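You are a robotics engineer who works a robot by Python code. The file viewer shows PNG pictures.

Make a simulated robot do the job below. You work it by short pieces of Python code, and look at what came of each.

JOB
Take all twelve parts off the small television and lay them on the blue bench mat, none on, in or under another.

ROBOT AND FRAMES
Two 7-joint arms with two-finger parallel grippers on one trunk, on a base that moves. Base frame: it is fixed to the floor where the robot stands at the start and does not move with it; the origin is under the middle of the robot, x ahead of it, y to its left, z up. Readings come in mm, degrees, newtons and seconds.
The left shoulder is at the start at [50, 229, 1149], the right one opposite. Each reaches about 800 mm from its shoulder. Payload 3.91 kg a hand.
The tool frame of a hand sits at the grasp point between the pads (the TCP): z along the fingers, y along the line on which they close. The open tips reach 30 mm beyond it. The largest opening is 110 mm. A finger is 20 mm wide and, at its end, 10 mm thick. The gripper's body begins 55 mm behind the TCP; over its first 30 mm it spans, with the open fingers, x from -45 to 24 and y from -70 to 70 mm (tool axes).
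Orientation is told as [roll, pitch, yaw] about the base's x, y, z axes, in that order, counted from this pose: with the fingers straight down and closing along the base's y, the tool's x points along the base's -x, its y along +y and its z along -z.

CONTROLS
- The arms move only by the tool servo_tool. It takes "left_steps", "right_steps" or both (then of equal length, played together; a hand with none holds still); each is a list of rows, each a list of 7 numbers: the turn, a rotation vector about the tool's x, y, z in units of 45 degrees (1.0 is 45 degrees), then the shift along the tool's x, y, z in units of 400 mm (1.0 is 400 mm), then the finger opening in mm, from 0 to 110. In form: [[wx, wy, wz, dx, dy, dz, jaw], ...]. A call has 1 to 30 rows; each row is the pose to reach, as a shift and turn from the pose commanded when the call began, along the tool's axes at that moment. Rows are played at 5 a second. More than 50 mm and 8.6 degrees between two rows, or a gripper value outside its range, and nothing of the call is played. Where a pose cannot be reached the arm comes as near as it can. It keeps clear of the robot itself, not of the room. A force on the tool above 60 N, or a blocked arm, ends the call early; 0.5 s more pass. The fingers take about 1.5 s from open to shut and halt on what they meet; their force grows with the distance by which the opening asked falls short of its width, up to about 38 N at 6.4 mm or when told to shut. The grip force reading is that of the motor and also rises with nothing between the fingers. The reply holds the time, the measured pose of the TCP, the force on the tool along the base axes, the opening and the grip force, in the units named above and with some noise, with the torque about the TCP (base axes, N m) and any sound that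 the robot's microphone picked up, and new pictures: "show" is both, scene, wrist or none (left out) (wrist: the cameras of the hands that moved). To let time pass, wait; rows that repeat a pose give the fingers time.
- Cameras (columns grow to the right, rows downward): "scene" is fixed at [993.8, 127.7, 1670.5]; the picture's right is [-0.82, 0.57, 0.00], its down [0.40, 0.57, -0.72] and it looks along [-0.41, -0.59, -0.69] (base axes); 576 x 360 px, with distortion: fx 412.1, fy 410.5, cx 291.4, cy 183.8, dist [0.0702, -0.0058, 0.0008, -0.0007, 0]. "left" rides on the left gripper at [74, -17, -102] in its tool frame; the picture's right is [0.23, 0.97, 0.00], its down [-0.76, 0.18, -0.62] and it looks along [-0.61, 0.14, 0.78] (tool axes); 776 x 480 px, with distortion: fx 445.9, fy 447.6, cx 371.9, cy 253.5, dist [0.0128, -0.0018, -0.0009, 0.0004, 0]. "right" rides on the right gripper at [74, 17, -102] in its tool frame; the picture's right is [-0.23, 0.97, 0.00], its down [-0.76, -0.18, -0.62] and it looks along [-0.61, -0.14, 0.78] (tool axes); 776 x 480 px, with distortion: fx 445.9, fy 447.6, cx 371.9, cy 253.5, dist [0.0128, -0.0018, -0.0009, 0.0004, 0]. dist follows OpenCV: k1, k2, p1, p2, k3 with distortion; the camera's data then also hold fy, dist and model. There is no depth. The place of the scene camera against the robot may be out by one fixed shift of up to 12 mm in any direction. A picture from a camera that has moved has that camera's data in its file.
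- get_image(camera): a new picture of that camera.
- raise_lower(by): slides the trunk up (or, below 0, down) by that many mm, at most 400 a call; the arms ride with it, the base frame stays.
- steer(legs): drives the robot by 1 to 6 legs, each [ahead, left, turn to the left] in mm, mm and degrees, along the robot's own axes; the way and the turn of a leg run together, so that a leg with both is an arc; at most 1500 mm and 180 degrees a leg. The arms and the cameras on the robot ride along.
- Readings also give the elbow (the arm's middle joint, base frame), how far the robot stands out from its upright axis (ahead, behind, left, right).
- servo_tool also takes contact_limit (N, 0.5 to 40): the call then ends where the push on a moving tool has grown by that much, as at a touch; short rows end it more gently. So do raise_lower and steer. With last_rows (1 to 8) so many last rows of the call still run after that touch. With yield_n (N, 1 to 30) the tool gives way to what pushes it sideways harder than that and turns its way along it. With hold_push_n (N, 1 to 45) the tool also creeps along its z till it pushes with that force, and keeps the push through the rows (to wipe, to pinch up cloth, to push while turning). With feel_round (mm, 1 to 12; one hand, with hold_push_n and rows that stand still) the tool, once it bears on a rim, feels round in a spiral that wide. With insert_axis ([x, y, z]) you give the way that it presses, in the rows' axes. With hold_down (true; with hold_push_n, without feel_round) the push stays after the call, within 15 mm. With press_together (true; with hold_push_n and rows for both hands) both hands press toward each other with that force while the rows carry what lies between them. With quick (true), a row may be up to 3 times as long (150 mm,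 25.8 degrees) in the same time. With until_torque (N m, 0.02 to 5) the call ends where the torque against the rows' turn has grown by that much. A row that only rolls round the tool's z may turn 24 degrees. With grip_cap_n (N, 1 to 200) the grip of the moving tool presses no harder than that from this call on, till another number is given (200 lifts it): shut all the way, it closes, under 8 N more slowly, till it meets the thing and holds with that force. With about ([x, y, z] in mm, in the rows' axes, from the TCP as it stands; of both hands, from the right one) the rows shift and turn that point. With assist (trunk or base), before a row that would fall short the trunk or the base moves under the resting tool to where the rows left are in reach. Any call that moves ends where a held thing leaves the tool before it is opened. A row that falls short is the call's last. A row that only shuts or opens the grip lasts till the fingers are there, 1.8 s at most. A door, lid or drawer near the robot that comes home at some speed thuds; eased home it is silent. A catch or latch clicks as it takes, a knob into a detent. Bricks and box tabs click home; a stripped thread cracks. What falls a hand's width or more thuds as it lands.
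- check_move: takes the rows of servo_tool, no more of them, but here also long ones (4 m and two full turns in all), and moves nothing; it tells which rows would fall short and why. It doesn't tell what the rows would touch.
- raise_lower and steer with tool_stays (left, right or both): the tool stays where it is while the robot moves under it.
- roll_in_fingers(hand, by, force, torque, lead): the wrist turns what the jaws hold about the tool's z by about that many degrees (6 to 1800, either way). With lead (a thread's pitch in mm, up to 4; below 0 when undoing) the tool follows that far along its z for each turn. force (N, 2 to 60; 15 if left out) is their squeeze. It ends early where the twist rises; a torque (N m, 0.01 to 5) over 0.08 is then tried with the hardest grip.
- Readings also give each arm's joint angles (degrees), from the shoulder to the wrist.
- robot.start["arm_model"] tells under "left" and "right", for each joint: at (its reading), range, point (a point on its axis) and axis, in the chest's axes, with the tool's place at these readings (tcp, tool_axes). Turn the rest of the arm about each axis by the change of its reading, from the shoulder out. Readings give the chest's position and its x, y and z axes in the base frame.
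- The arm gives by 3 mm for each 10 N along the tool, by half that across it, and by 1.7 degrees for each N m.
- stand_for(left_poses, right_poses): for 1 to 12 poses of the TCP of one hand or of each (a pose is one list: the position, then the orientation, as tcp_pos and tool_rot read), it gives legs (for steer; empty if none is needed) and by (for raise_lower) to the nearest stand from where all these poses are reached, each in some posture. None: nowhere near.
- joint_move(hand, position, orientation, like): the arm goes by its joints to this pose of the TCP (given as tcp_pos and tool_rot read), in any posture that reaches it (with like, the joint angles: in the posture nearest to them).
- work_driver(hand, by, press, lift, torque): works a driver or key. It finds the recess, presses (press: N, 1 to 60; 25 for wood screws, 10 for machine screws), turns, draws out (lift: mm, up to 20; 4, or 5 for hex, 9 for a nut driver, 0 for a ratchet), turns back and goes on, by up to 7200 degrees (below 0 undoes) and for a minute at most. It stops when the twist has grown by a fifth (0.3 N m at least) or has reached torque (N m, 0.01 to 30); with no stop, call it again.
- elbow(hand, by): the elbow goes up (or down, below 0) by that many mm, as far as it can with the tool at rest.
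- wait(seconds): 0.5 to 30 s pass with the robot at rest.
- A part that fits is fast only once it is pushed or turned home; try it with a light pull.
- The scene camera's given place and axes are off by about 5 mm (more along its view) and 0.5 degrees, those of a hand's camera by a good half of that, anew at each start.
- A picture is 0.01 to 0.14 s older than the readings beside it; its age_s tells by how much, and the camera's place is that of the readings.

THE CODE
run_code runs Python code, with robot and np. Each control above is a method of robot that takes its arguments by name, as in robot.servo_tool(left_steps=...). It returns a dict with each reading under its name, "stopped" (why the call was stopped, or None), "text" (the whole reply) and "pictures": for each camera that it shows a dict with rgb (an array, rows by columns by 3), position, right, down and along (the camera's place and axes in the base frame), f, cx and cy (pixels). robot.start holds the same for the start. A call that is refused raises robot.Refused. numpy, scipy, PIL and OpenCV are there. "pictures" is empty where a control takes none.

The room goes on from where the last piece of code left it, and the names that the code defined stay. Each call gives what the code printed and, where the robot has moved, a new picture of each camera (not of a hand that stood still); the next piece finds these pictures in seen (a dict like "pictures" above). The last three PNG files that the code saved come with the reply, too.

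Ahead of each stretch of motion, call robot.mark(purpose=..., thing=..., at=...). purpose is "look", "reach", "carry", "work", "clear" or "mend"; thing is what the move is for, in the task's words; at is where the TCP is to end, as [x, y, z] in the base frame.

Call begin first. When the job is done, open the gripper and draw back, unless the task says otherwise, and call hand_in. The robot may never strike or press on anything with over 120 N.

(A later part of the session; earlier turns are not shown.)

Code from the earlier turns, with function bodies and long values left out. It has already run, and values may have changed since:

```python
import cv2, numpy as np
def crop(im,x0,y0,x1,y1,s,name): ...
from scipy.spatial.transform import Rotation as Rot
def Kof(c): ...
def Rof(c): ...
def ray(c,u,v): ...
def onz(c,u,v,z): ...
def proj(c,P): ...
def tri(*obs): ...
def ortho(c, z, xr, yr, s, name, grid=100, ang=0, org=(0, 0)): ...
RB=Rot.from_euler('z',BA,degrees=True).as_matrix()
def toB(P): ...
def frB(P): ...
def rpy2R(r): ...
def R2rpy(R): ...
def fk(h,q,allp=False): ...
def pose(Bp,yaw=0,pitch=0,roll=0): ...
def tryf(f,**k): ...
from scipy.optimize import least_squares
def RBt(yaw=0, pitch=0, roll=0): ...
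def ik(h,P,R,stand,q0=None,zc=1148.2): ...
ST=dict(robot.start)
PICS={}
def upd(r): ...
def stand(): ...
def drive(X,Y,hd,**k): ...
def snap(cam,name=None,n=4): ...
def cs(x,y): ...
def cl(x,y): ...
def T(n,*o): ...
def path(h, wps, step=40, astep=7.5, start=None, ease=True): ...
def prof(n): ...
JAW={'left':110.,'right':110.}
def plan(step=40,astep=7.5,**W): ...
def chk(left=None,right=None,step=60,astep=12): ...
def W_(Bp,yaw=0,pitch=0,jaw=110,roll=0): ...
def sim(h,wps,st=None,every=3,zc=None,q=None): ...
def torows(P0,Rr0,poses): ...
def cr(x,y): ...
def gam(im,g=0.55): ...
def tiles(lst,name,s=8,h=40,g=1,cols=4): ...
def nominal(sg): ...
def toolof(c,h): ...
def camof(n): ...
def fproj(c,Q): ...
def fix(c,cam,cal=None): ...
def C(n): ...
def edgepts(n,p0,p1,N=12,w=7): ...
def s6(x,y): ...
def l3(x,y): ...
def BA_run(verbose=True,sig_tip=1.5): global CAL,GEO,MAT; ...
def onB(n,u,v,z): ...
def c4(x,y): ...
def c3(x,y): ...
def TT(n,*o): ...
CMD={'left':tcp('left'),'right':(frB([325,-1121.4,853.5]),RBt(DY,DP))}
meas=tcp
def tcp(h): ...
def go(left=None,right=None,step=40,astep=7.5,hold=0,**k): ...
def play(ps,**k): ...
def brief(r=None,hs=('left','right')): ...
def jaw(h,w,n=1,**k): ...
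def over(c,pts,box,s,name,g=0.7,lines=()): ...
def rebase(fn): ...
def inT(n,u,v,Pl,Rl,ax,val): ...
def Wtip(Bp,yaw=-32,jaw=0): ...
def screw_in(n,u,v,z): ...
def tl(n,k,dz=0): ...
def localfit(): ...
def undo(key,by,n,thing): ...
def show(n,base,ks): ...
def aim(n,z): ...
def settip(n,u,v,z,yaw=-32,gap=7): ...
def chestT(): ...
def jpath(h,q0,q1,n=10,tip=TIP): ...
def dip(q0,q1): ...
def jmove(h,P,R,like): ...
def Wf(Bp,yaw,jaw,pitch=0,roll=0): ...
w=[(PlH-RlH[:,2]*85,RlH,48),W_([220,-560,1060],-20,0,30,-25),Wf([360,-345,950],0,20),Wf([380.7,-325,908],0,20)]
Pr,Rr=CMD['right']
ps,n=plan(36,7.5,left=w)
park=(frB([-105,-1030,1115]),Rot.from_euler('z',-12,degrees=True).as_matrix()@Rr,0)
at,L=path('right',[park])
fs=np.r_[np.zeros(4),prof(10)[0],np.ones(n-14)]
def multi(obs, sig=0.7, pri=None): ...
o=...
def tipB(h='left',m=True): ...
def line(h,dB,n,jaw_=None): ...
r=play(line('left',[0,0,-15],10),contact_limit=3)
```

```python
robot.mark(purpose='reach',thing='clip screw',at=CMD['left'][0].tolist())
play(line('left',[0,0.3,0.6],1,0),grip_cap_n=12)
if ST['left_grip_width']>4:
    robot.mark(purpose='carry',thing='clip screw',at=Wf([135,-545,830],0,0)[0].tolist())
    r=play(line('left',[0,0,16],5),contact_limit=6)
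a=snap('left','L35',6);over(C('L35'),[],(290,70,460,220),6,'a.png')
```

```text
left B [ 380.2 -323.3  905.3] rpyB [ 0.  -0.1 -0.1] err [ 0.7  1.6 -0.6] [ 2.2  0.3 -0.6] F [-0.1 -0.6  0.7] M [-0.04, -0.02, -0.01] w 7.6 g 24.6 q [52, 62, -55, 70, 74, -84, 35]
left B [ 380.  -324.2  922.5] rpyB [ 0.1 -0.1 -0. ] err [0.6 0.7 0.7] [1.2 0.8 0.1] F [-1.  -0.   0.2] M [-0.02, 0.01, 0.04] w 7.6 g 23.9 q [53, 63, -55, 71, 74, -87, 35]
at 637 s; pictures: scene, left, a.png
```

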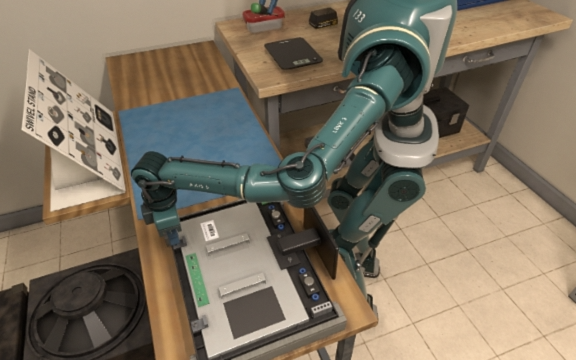

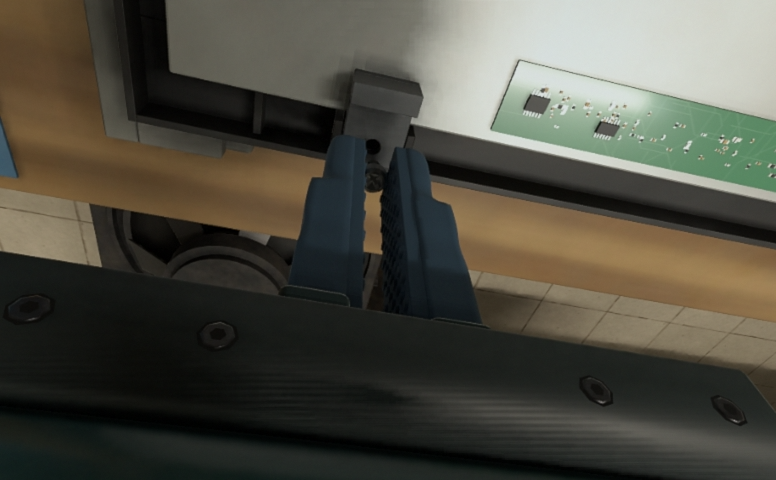

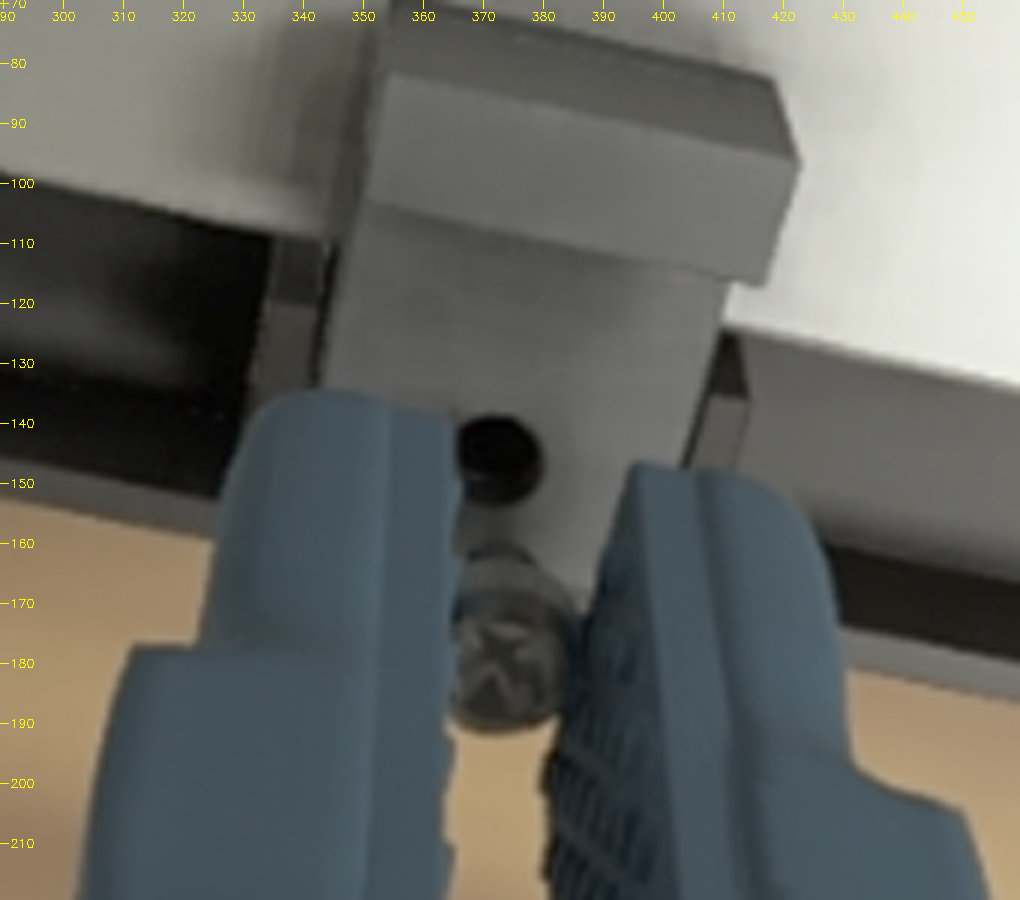

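```python
def carry(wps,step=40,astep=7.5):
    return go(left=wps,step=step,astep=astep)
carry([Wf([372,-335,912],0,0),Wf([220,-480,912],0,0),Wf([140,-542,862],0,0),Wf([135,-545,834],0,0)],step=36)
r=play(line('left',[0,0,-15],9),contact_limit=2.5);print('tips',tipB())
a=snap('left','L36',4);over(C('L36'),[],(290,70,460,220),6,'a.png')
```

```text
left B [ 136.5 -544.2  864.8] rpyB [-0.1  0.4  0.5] err [1.5 0.8 0.8] [ 1.1 -0.3  0.6] F [ 0.4  0.4 -0.2] M [-0.02, 0.05, -0.03] w 7.6 g 24.5 q [44, 44, -65, 110, 58, -92, 91]
STOPPED stopped in row 7 (left hand): the force on the tool changed by as much as was asked; the commanded pose now lies on the row's line, as far along as the tool got
  > stopped in row 7 (left hand): the force on the tool changed by as much as was asked; the commanded pose now lies on the row's line, as far along as the tool got
left B [ 137.  -544.8  854.5] rpyB [-0.2  0.3  0.4] err [0. 0. 0.] [ 0.2 -0.4  1. ] F [-0.1  0.6  0.6] M [-0.03, 0.01, -0.02] w 7.6 g 24.6 q [44, 43, -65, 109, 57, -91, 90]
tips [ 136.8 -544.9  824.5]
at 642 s; pictures: scene, left, a.png
```

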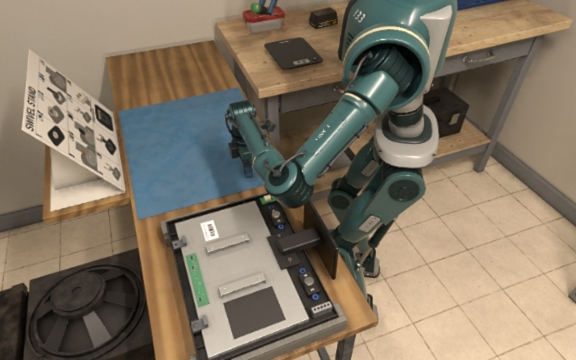

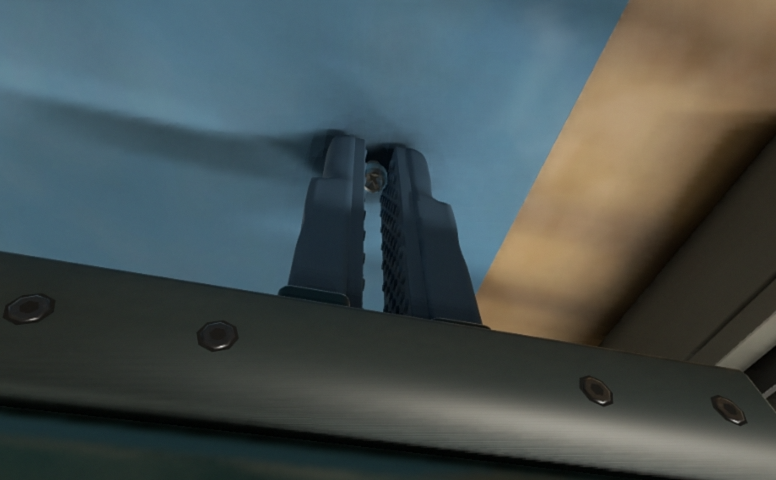

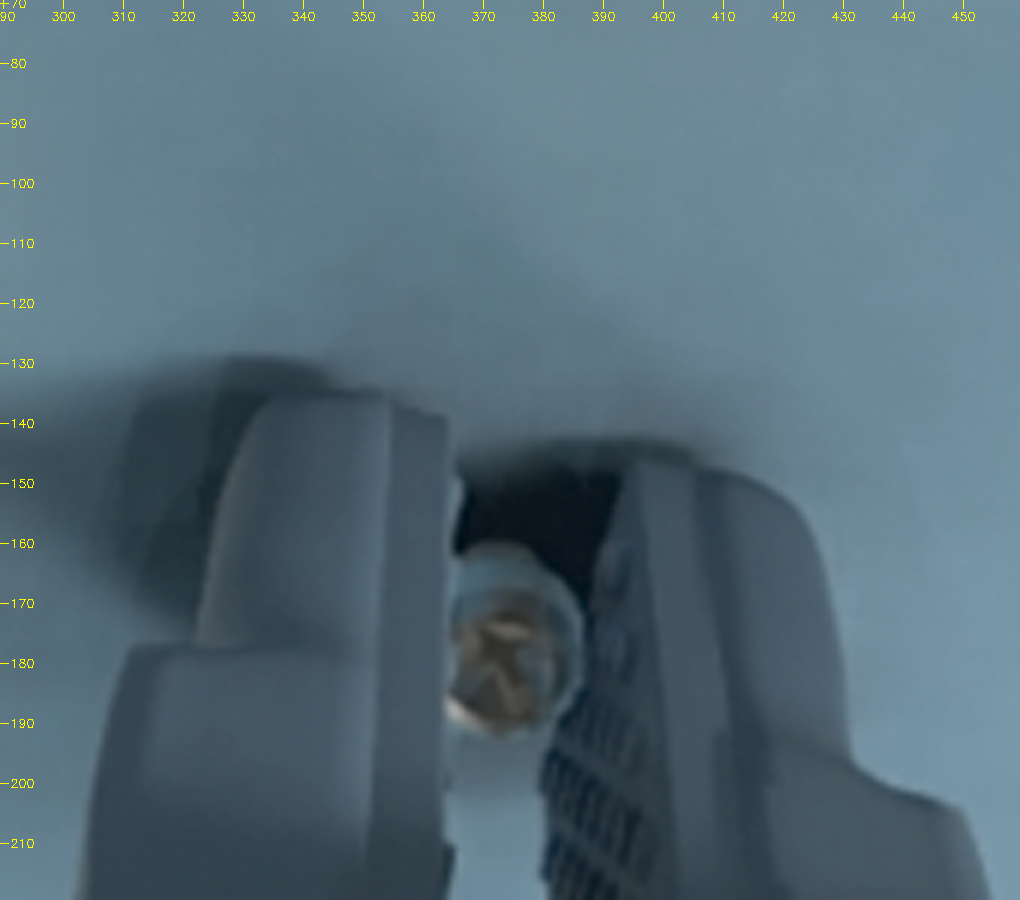

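```python
def hoverpic(n,pts,box=(290,50,460,220),s=6):
    a=snap('left','L'+n,6);P,R=toolof(a,'left')
    over(C('L'+n),[frB(p) for p in pts],box,s,'a.png');print('elbow',toB(ST['left_elbow']))
def release(thing,w):
    robot.mark(purpose='clear',thing=thing,at=(CMD['left'][0]+[0,0,60]).tolist());jaw('left',w)
release('clip screw',16)
t=tipB(m=False)
robot.mark(purpose='reach',thing='clip screw',at=Wf([380.7,-104.5,876],0,0)[0].tolist())
carry([Wf(t+[0,0,35],0,16),Wf([185,-470,915],0,16),Wf([368,-125,925],0,16),Wf([380.7,-104.5,900],0,16)])
hoverpic('37',[[380.7,-104.5,882]])
s=snap('scene','S37',8);crop(s['rgb'],190,150,290,210,10,'b.png')
```

```text
left B [ 137.1 -544.9  854.5] rpyB [-0.2  0.3  0.4] err [ 0.1 -0.1 -0. ] [ 0.2 -0.4  1. ] F [ 0.1  0.3 -0.3] M [-0.01, -0.01, -0.01] w 16.2 g 0.0 q [44, 43, -65, 109, 57, -91, 90]
left B [ 381.3 -106.8  934.5] rpyB [ 0.   0.2 -0. ] err [ 0.6 -2.3  4.5] [ 1.9 -2.   3.3] F [-0.4 -0.1 -0.3] M [0.01, 0.02, 0.01] w 16.2 g 0.2 q [46, 78, -51, 53, 86, -81, 4]
elbow [  83.1 -102.9 1173.1]
at 646 s; pictures: scene, left, a.png, b.png
```

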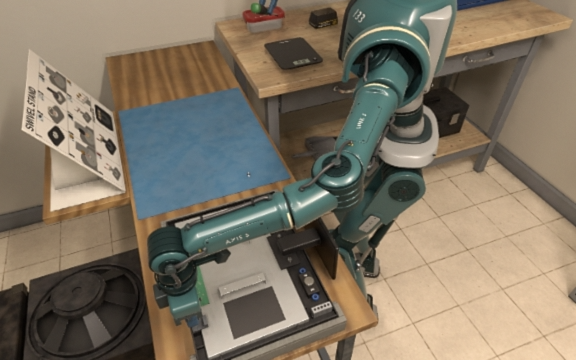

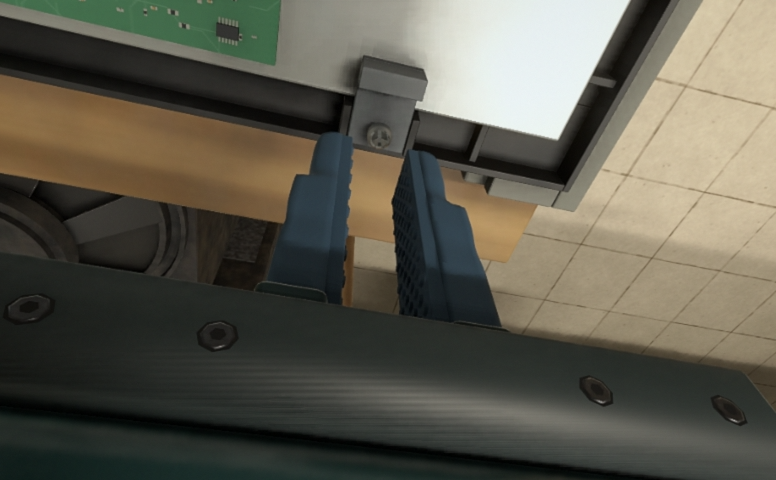

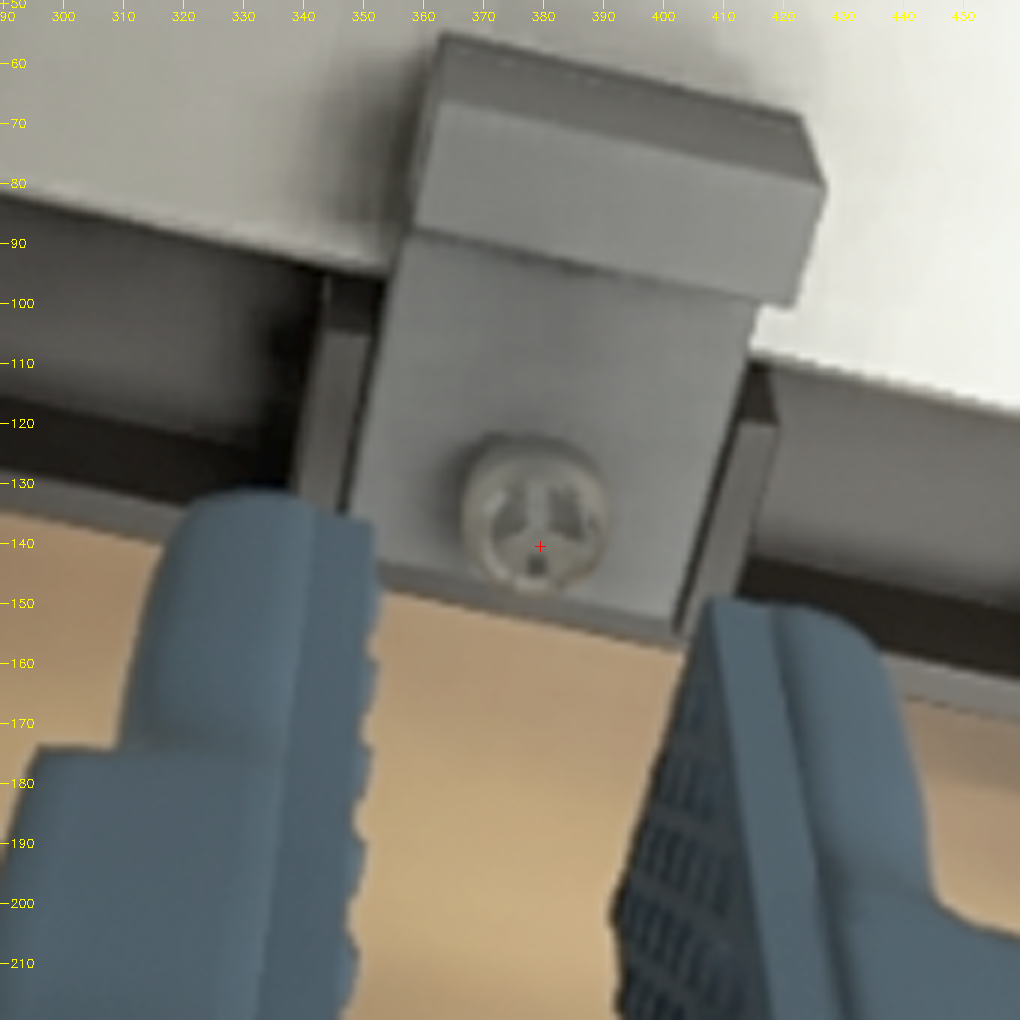

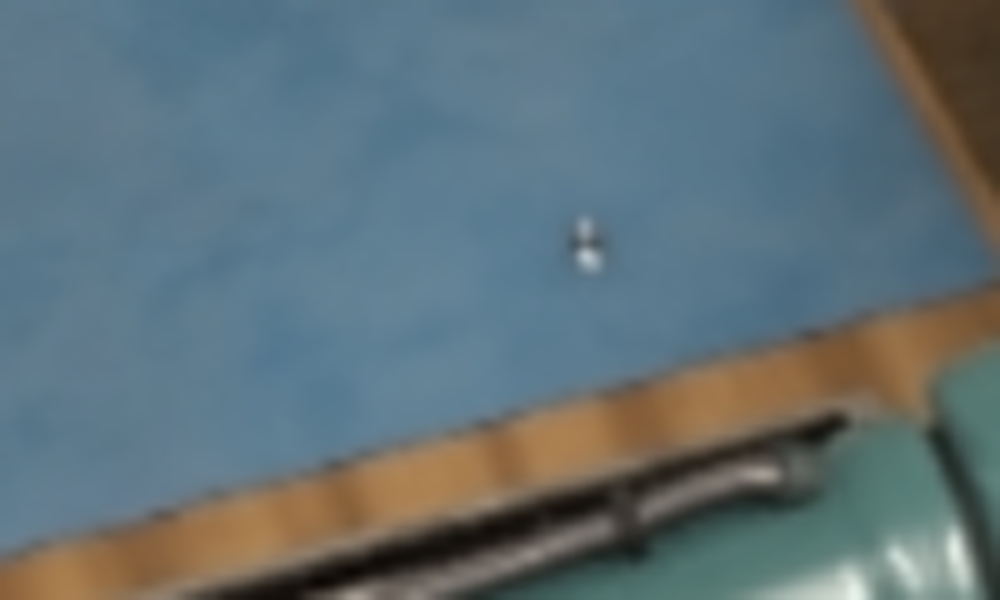

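```python
def intool(n,u,v,zt):
    P,R=toolof(PICS['L'+n],'left');return inT('L'+n,u,v,P,R,2,zt)
a=snap('left','L37b',4);print(toB(toolof(a,'left')[0]),a['age_s'],np.abs(a['rgb'].astype(int)-PICS['L37']['rgb']).mean())
print(intool('37',379,138,56),intool('33',374,138.3,56),intool('34',374.8,182.5,23))
t=tipB(m=False)
go(left=[Wf(t+[0.5,1.6,-21],0,15)],step=12)
r=play(line('left',[0,0,-18],10),contact_limit=3);print('tips',tipB())
a=snap('left','L38',6);over(C('L38'),[],(290,90,460,240),6,'a.png')
```

```text
[ 381.3 -106.8  934.5] 0.035 4.028106207044673
[-0.2  2.3 56. ] [-0.7  0.5 56. ] [-0.6  0.6 23. ]
left B [ 383.  -104.9  911.9] rpyB [ 0.1 -0.1 -0. ] err [ 1.8 -2.   2.9] [ 1.2 -2.1  3.9] F [ 0.4 -0.2  1.1] M [-0.01, -0.04, -0.01] w 18.9 g 0.1 q [44, 76, -52, 51, 86, -78, 3]
STOPPED stopped in row 6 (left hand): the force on the tool changed by as much as was asked; the commanded pose now lies on the row's line, as far along as the tool got
  > stopped in row 6 (left hand): the force on the tool changed by as much as was asked; the commanded pose now lies on the row's line, as far along as the tool got
left B [ 382.4 -104.1  905.5] rpyB [0.2 0.  0. ] err [0. 0. 0.] [ 0.5 -0.6 -0.1] F [0.9 0.  0.3] M [0.0, -0.01, 0.01] w 15.9 g 0.1 q [43, 76, -52, 50, 87, -78, 3]
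tips [ 382.4 -104.   875.5]
at 650 s; pictures: scene, left, a.png
```

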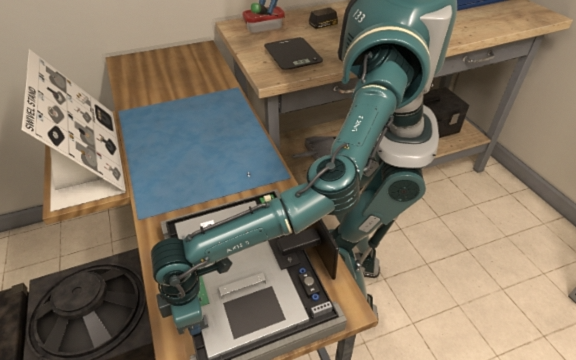

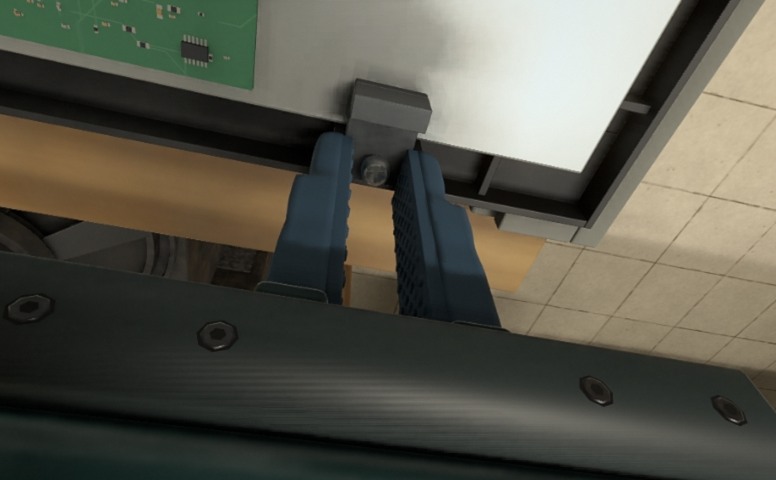

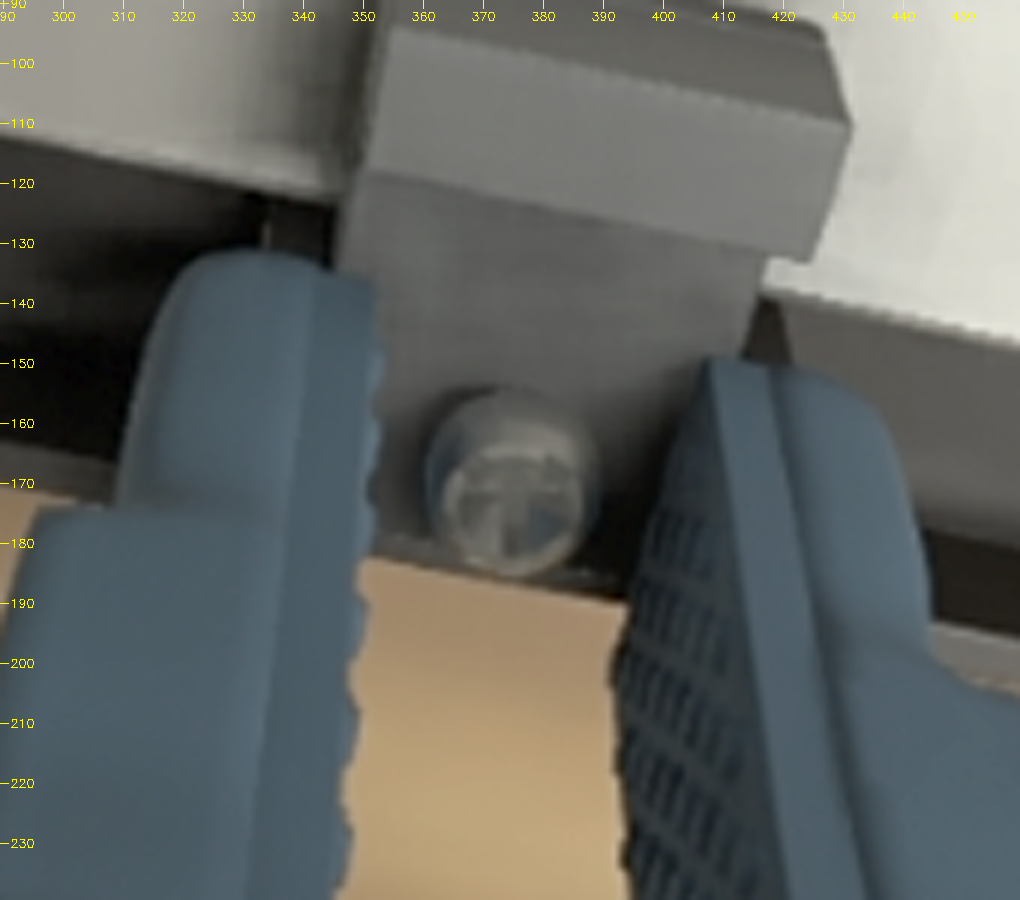

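```python
def pinch_screw(thing,dest):
    robot.mark(purpose='reach',thing=thing,at=CMD['left'][0].tolist())
    play(line('left',[0,0,0.6],1,0),grip_cap_n=12)
    assert 5<ST['left_grip_width']<10
    robot.mark(purpose='carry',thing=thing,at=Wf(dest+[825],0,0)[0].tolist())
    r=play(line('left',[0,0,12],4),contact_limit=6)
    assert not r['stopped'] and ST['left_grip_width']>5
def setdown(dz,n,lim=2.5):
    r=play(line('left',[0,0,-dz],n),contact_limit=lim);print('tips',tipB());return r
pinch_screw('clip screw',[80,-545])
t=tipB(m=False)
carry([Wf(t+[-8,-12,28],0,0),Wf([165,-470,915],0,0),Wf([86,-540,860],0,0),Wf([80,-545,830],0,0)],step=38)
r=setdown(11,7)
a=snap('left','L39',4);over(C('L39'),[],(250,70,500,320),4,'a.png')
```

```text
left B [ 382.5 -104.3  905.5] rpyB [0.2 0.  0. ] err [ 0.  -0.2 -0.6] [ 0.5 -0.8 -0.7] F [-0.1 -0.8 -0.1] M [0.02, -0.01, -0.03] w 8.4 g 13.4 q [43, 76, -52, 50, 87, -78, 3]
left B [ 383.8 -103.6  917. ] rpyB [ 0.2 -0.  -0.2] err [ 1.3  0.6 -1.2] [ 0.5 -0.5 -0.2] F [-0.3  1.   0.6] M [0.01, -0.01, 0.03] w 8.1 g 13.1 q [44, 77, -51, 51, 86, -79, 3]
left B [  78.8 -542.7  860.9] rpyB [-0.1 -0.  -0.1] err [-1.2  2.3  0.9] [-1.1  1.4 -0.4] F [ 0.6 -0.8 -0.1] M [-0.02, 0.08, -0.01] w 8.1 g 13.6 q [40, 42, -67, 119, 53, -94, 100]
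STOPPED stopped in row 5 (left hand): the force on the tool changed by as much as was asked; the commanded pose now lies on the row's line, as far along as the tool got
  > stopped in row 5 (left hand): the force on the tool changed by as much as was asked; the commanded pose now lies on the row's line, as far along as the tool got
left B [  79.5 -542.6  857.9] rpyB [-0.1 -0.2 -0. ] err [0. 0. 0.] [-1.2 -0.6 -1.9] F [ 0.2 -0.4 -0.1] M [0.02, -0.01, -0.02] w 8.1 g 12.8 q [40, 42, -68, 118, 52, -94, 99]
tips [  79.6 -542.6  827.9]
at 657 s; pictures: scene, left, a.png
```

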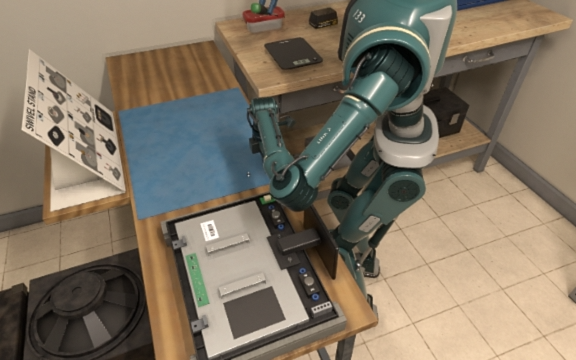

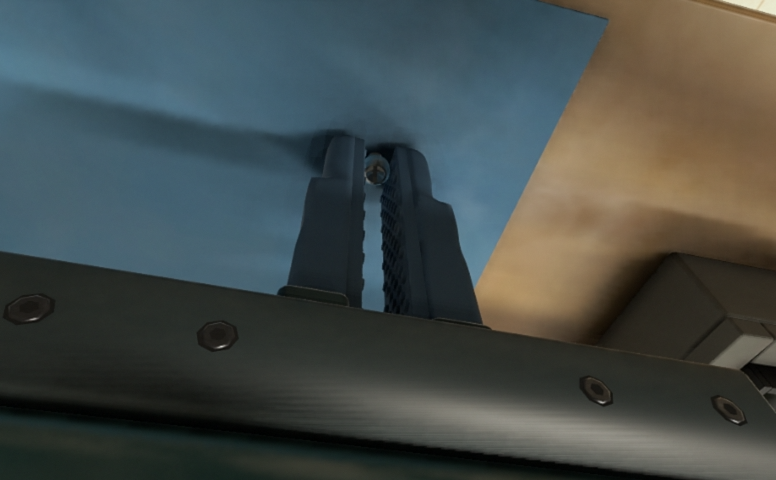

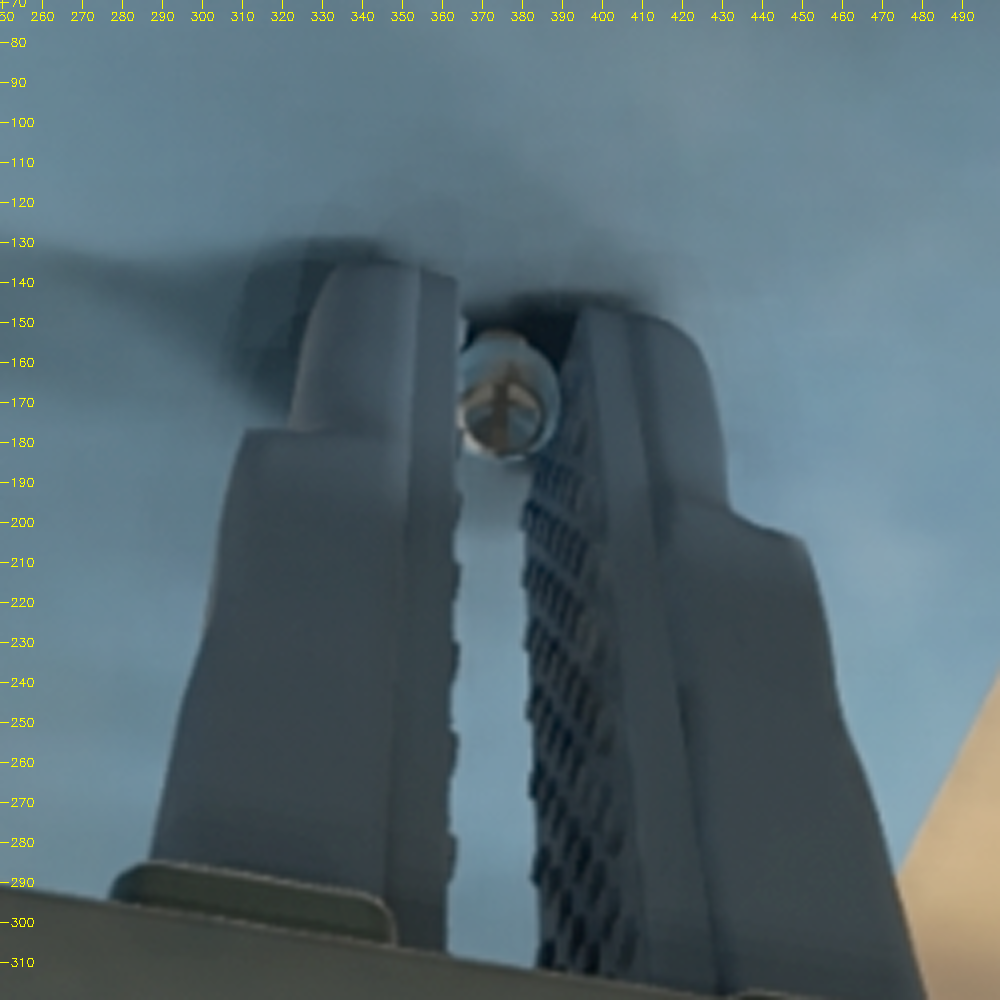

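```python
release('clip screw',17)
t=tipB(m=False)
robot.mark(purpose='reach',thing='clip',at=Wf([360,-324.5,875],0,0)[0].tolist())
carry([Wf(t+[0,0,35],0,18),Wf([150,-480,910],0,26),Wf([345,-335,922],0,34),Wf([360,-324.5,902],0,34)])
hoverpic('40',[[356.2,-335.2,887.3],[356.2,-313.9,887.3],[362.7,-335.2,887.3],[362.7,-313.9,887.3]])
s=snap('scene','S40',8);crop(s['rgb'],190,150,290,210,10,'b.png')
```

```text
left B [  79.6 -542.7  857.8] rpyB [-0.1 -0.2 -0. ] err [ 0.  -0.1 -0.1] [-1.2 -0.6 -2. ] F [ 0.3 -0.2  0.1] M [-0.0, 0.02, -0.02] w 17.4 g 0.1 q [40, 42, -68, 118, 52, -94, 99]
left B [ 359.8 -327.   930.2] rpyB [-0.2  0.2 -0.3] err [-0.2 -2.5 -1.8] [-0.9 -2.9 -2.1] F [ 0.1 -0.2  0.3] M [0.01, -0.02, 0.03] w 34.1 g 0.0 q [49, 66, -51, 78, 75, -88, 39]
elbow [ 115.2 -154.3 1135.9]
at 660 s; pictures: scene, left, a.png, b.png
```

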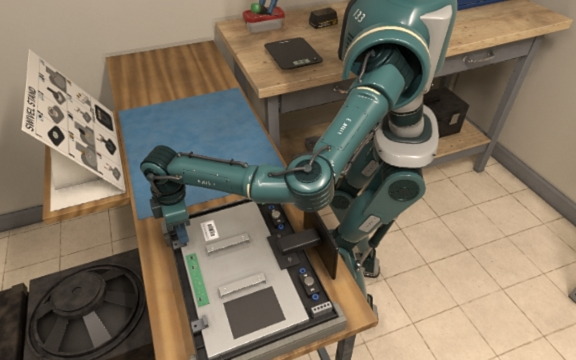

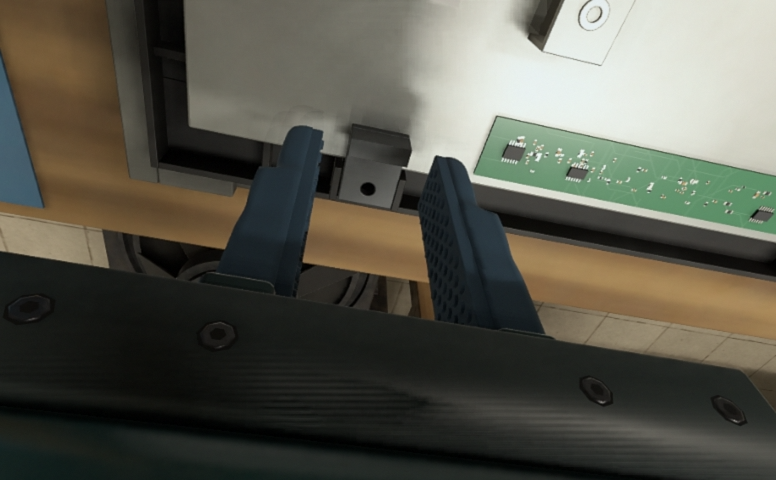

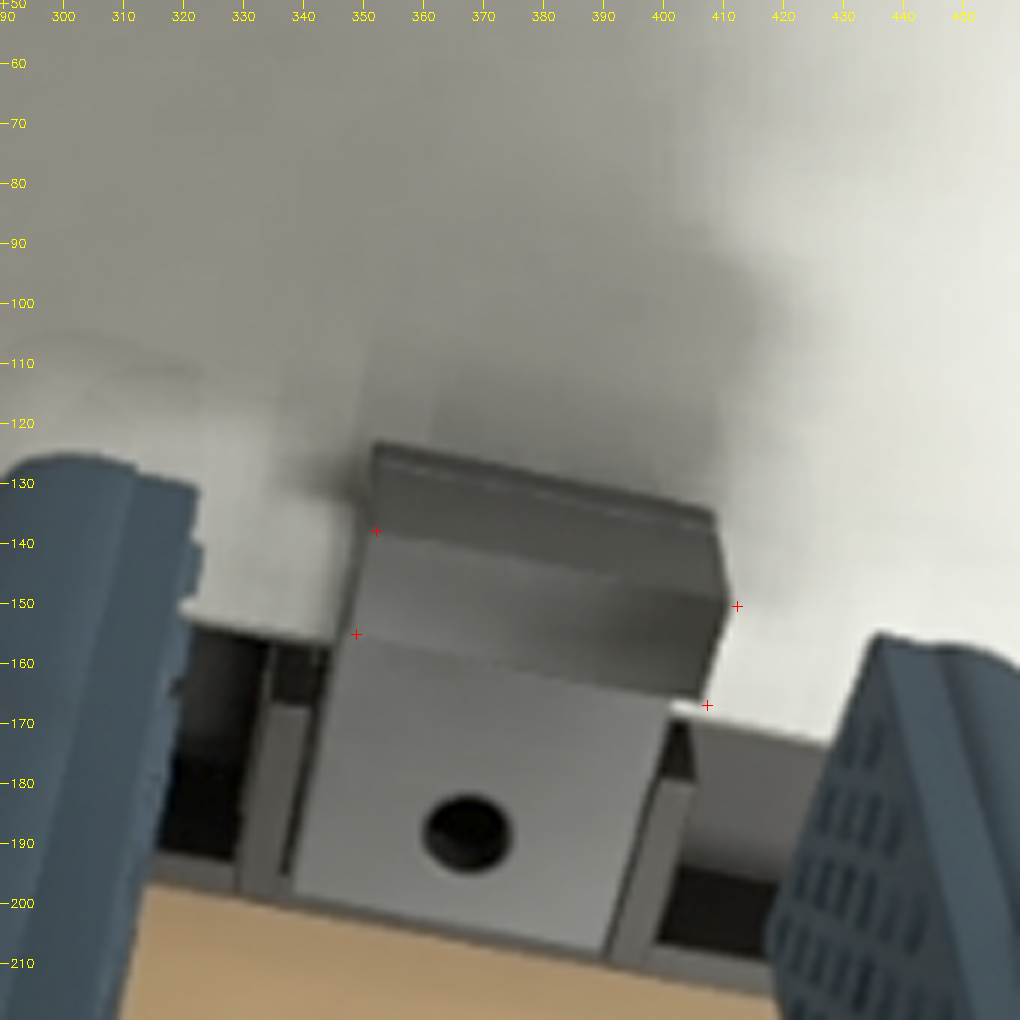

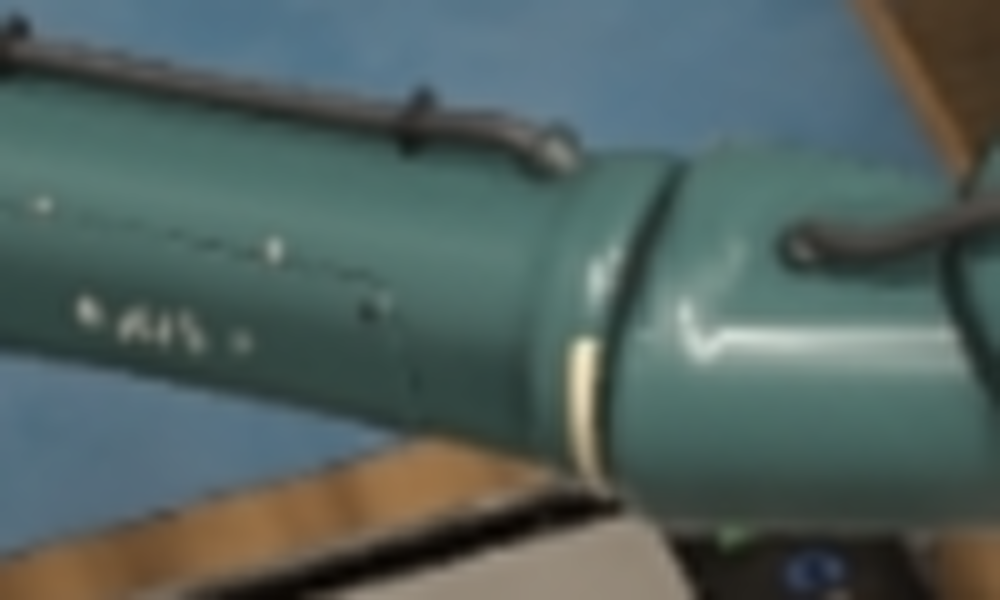

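```python
def grab(thing,dB,wmin,wmax,cap,dest,lift=12,lim=8,step=12):
    t=tipB(m=False);P,R=CMD['left']
    robot.mark(purpose='reach',thing=thing,at=(P+RB@np.array(dB,float)).tolist())
    go(left=[(P+RB@(np.array(dB,float)*[1,1,0.55]),R,JAW['left']),(P+RB@np.array(dB,float),R,JAW['left'])],step=step)
    assert abs(ST['left_contact_force'][2])<4,'touching'
    jaw('left',0,grip_cap_n=cap)
    assert wmin<ST['left_grip_width']<wmax,'width'
    robot.mark(purpose='carry',thing=thing,at=Wf(dest+[830],0,0)[0].tolist())
    r=play(line('left',[0,0,lift],max(2,int(lift/3))),contact_limit=lim);return r
r=grab('clip',[0,2,-25],18,24,15,[195,-545])
a=snap('left','L41',4);over(C('L41'),[],(290,70,480,240),5,'a.png')
assert not r['stopped']
t=tipB(m=False)
carry([Wf(t+[-5,-8,28],0,0),Wf([250,-470,912],0,0),Wf([199,-541,864],0,0),Wf([195,-545,836],0,0)],step=36)
r=setdown(15,8)
a=snap('left','L42',4);over(C('L42'),[],(250,20,500,270),4,'b.png')
```

```text
left B [ 359.7 -324.2  905.3] rpyB [ 0.   0.2 -0.3] err [-0.3 -1.7 -1.7] [ 0.8 -1.7 -1.5] F [-0.3  0.8  0.2] M [0.0, -0.02, -0.01] w 34.1 g 0.1 q [47, 65, -51, 76, 74, -85, 38]
left B [ 359.7 -324.1  905.1] rpyB [ 0.1  0.2 -0.3] err [-0.3 -1.6 -1.9] [ 0.7 -1.6 -1.7] F [ 0.1  0.3 -1.2] M [0.03, -0.0, 0.0] w 21.0 g 14.9 q [47, 65, -51, 76, 74, -85, 38]
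left B [ 359.4 -323.7  916.5] rpyB [-0.   0.2 -0.3] err [-0.6 -1.2 -2.5] [ 0.2 -2.3 -1.3] F [-0.1  0.6 -0.6] M [-0.03, 0.0, -0.01] w 21.0 g 14.8 q [48, 65, -51, 77, 74, -86, 38]
left B [ 194.5 -546.3  862.4] rpyB [-0.   0.2 -0.3] err [-0.5 -1.3 -3.6] [-0.7 -2.5 -3.5] F [-0.7  0.3 -0.4] M [-0.01, -0.02, -0.02] w 21.0 g 14.4 q [46, 42, -61, 99, 59, -91, 80]
STOPPED stopped in row 6 (left hand): the force on the tool changed by as much as was asked; the commanded pose now lies on the row's line, as far along as the tool got
  > stopped in row 6 (left hand): the force on the tool changed by as much as was asked; the commanded pose now lies on the row's line, as far along as the tool got
left B [ 193.3 -547.1  856.5] rpyB [ 0.   0.2 -0.3] err [0. 0. 0.] [1.2 0.4 0.8] F [ 0.4 -0.3 -0.3] M [-0.0, 0.01, 0.05] w 21.0 g 14.9 q [45, 42, -61, 99, 58, -91, 80]
tips [ 193.2 -547.1  826.5]
at 668 s; pictures: scene, left, a.png, b.png
```

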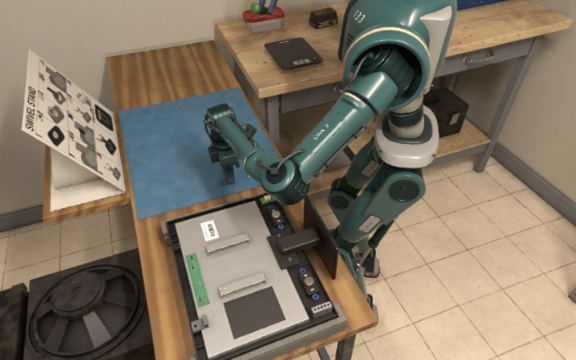

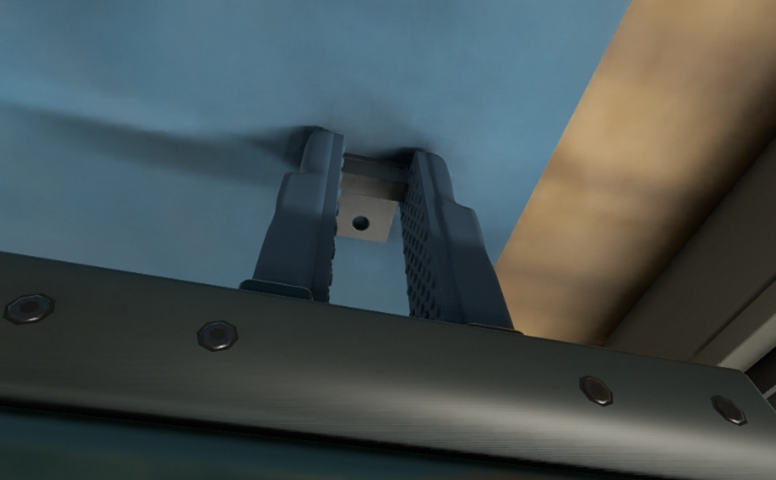

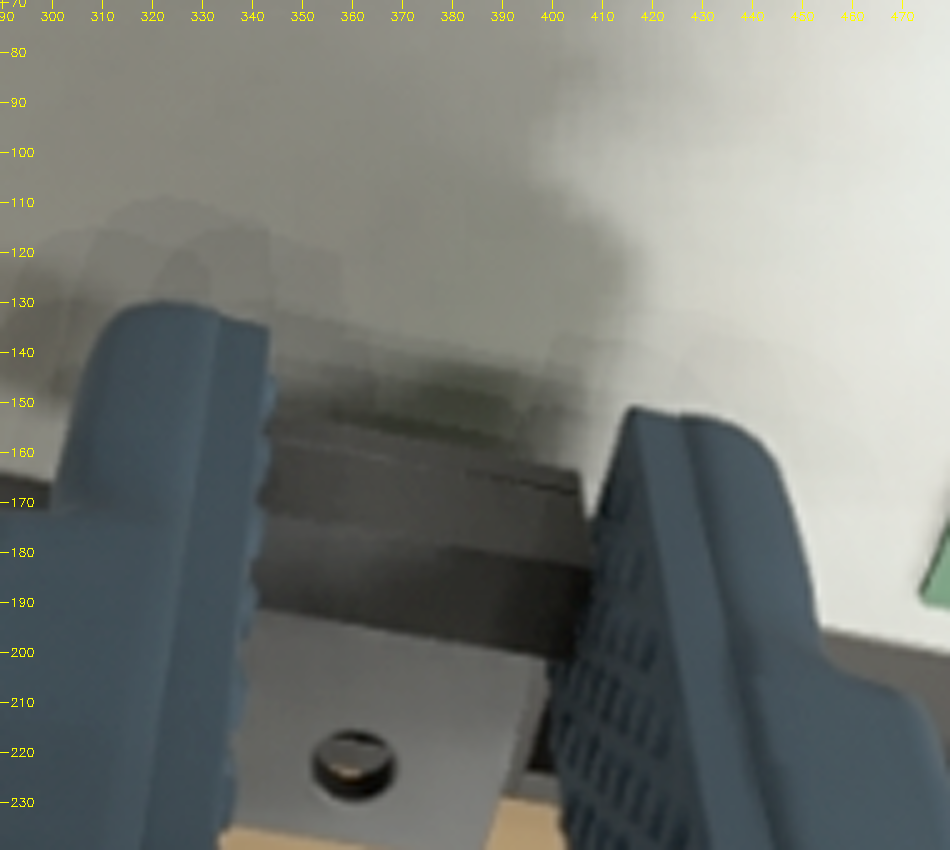

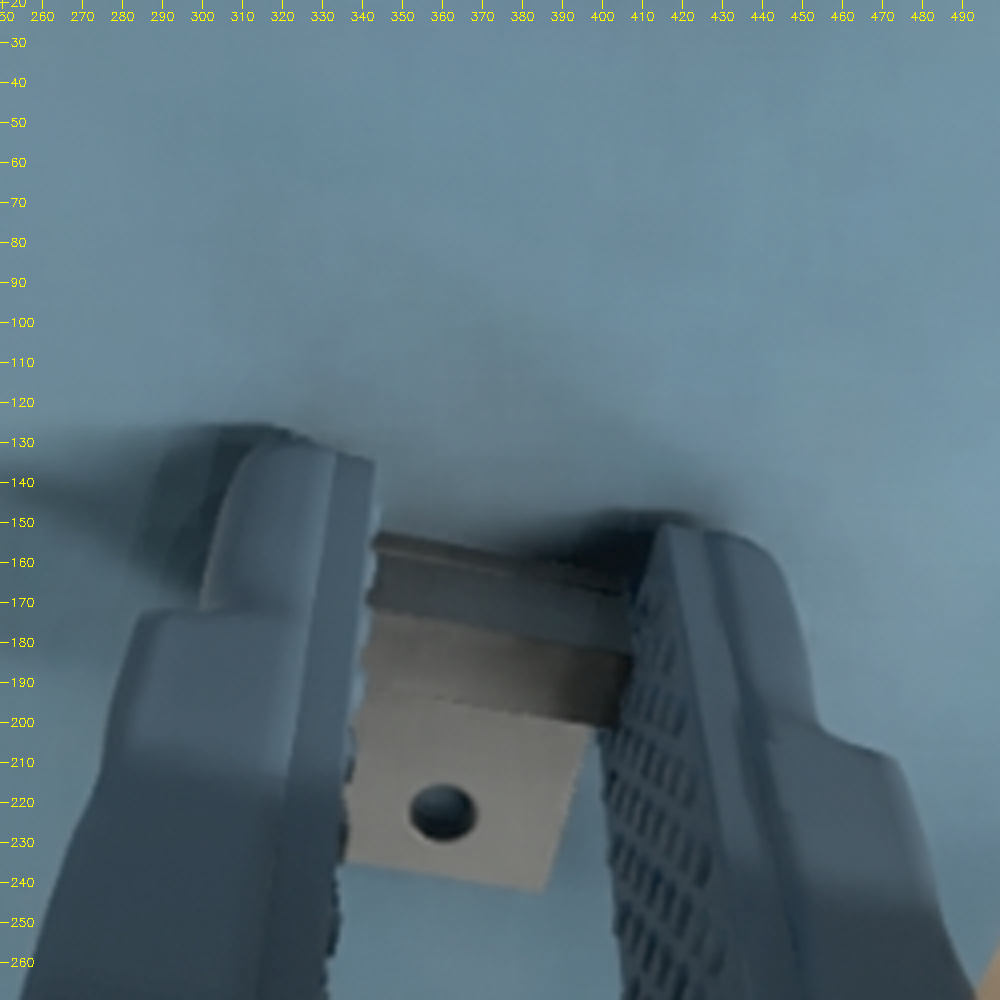

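```python
release('clip',34)
t=tipB(m=False)
robot.mark(purpose='reach',thing='clip',at=Wf([360,-104.3,875],0,0)[0].tolist())
carry([Wf(t+[0,0,38],0,34),Wf([225,-465,915],0,34),Wf([352,-125,925],0,34),Wf([360,-103.5,900],0,34)])
hoverpic('43',[[356.2,-115,887.3],[356.2,-93.6,887.3],[362.7,-115,887.3],[362.7,-93.6,887.3]])
s=snap('scene','S43',8);crop(s['rgb'],190,150,290,210,10,'b.png')
```

```text
left B [ 193.4 -547.   856.5] rpyB [ 0.   0.2 -0.3] err [ 0.1  0.1 -0. ] [1.3 0.4 0.8] F [-0.5 -0.   0. ] M [0.01, 0.01, -0.02] w 34.0 g 0.1 q [45, 42, -61, 99, 58, -91, 80]
left B [ 359.7 -103.8  929.7] rpyB [-0.3 -0.1  0.2] err [-0.3 -0.3 -0.3] [ 0.3 -0.1  0.1] F [-0.8 -0.3 -0.1] M [0.0, -0.02, 0.03] w 34.0 g 0.1 q [34, 84, -46, 62, 91, -77, 8]
elbow [  67.2  -83.8 1182.2]
at 672 s; pictures: scene, left, a.png, b.png
```

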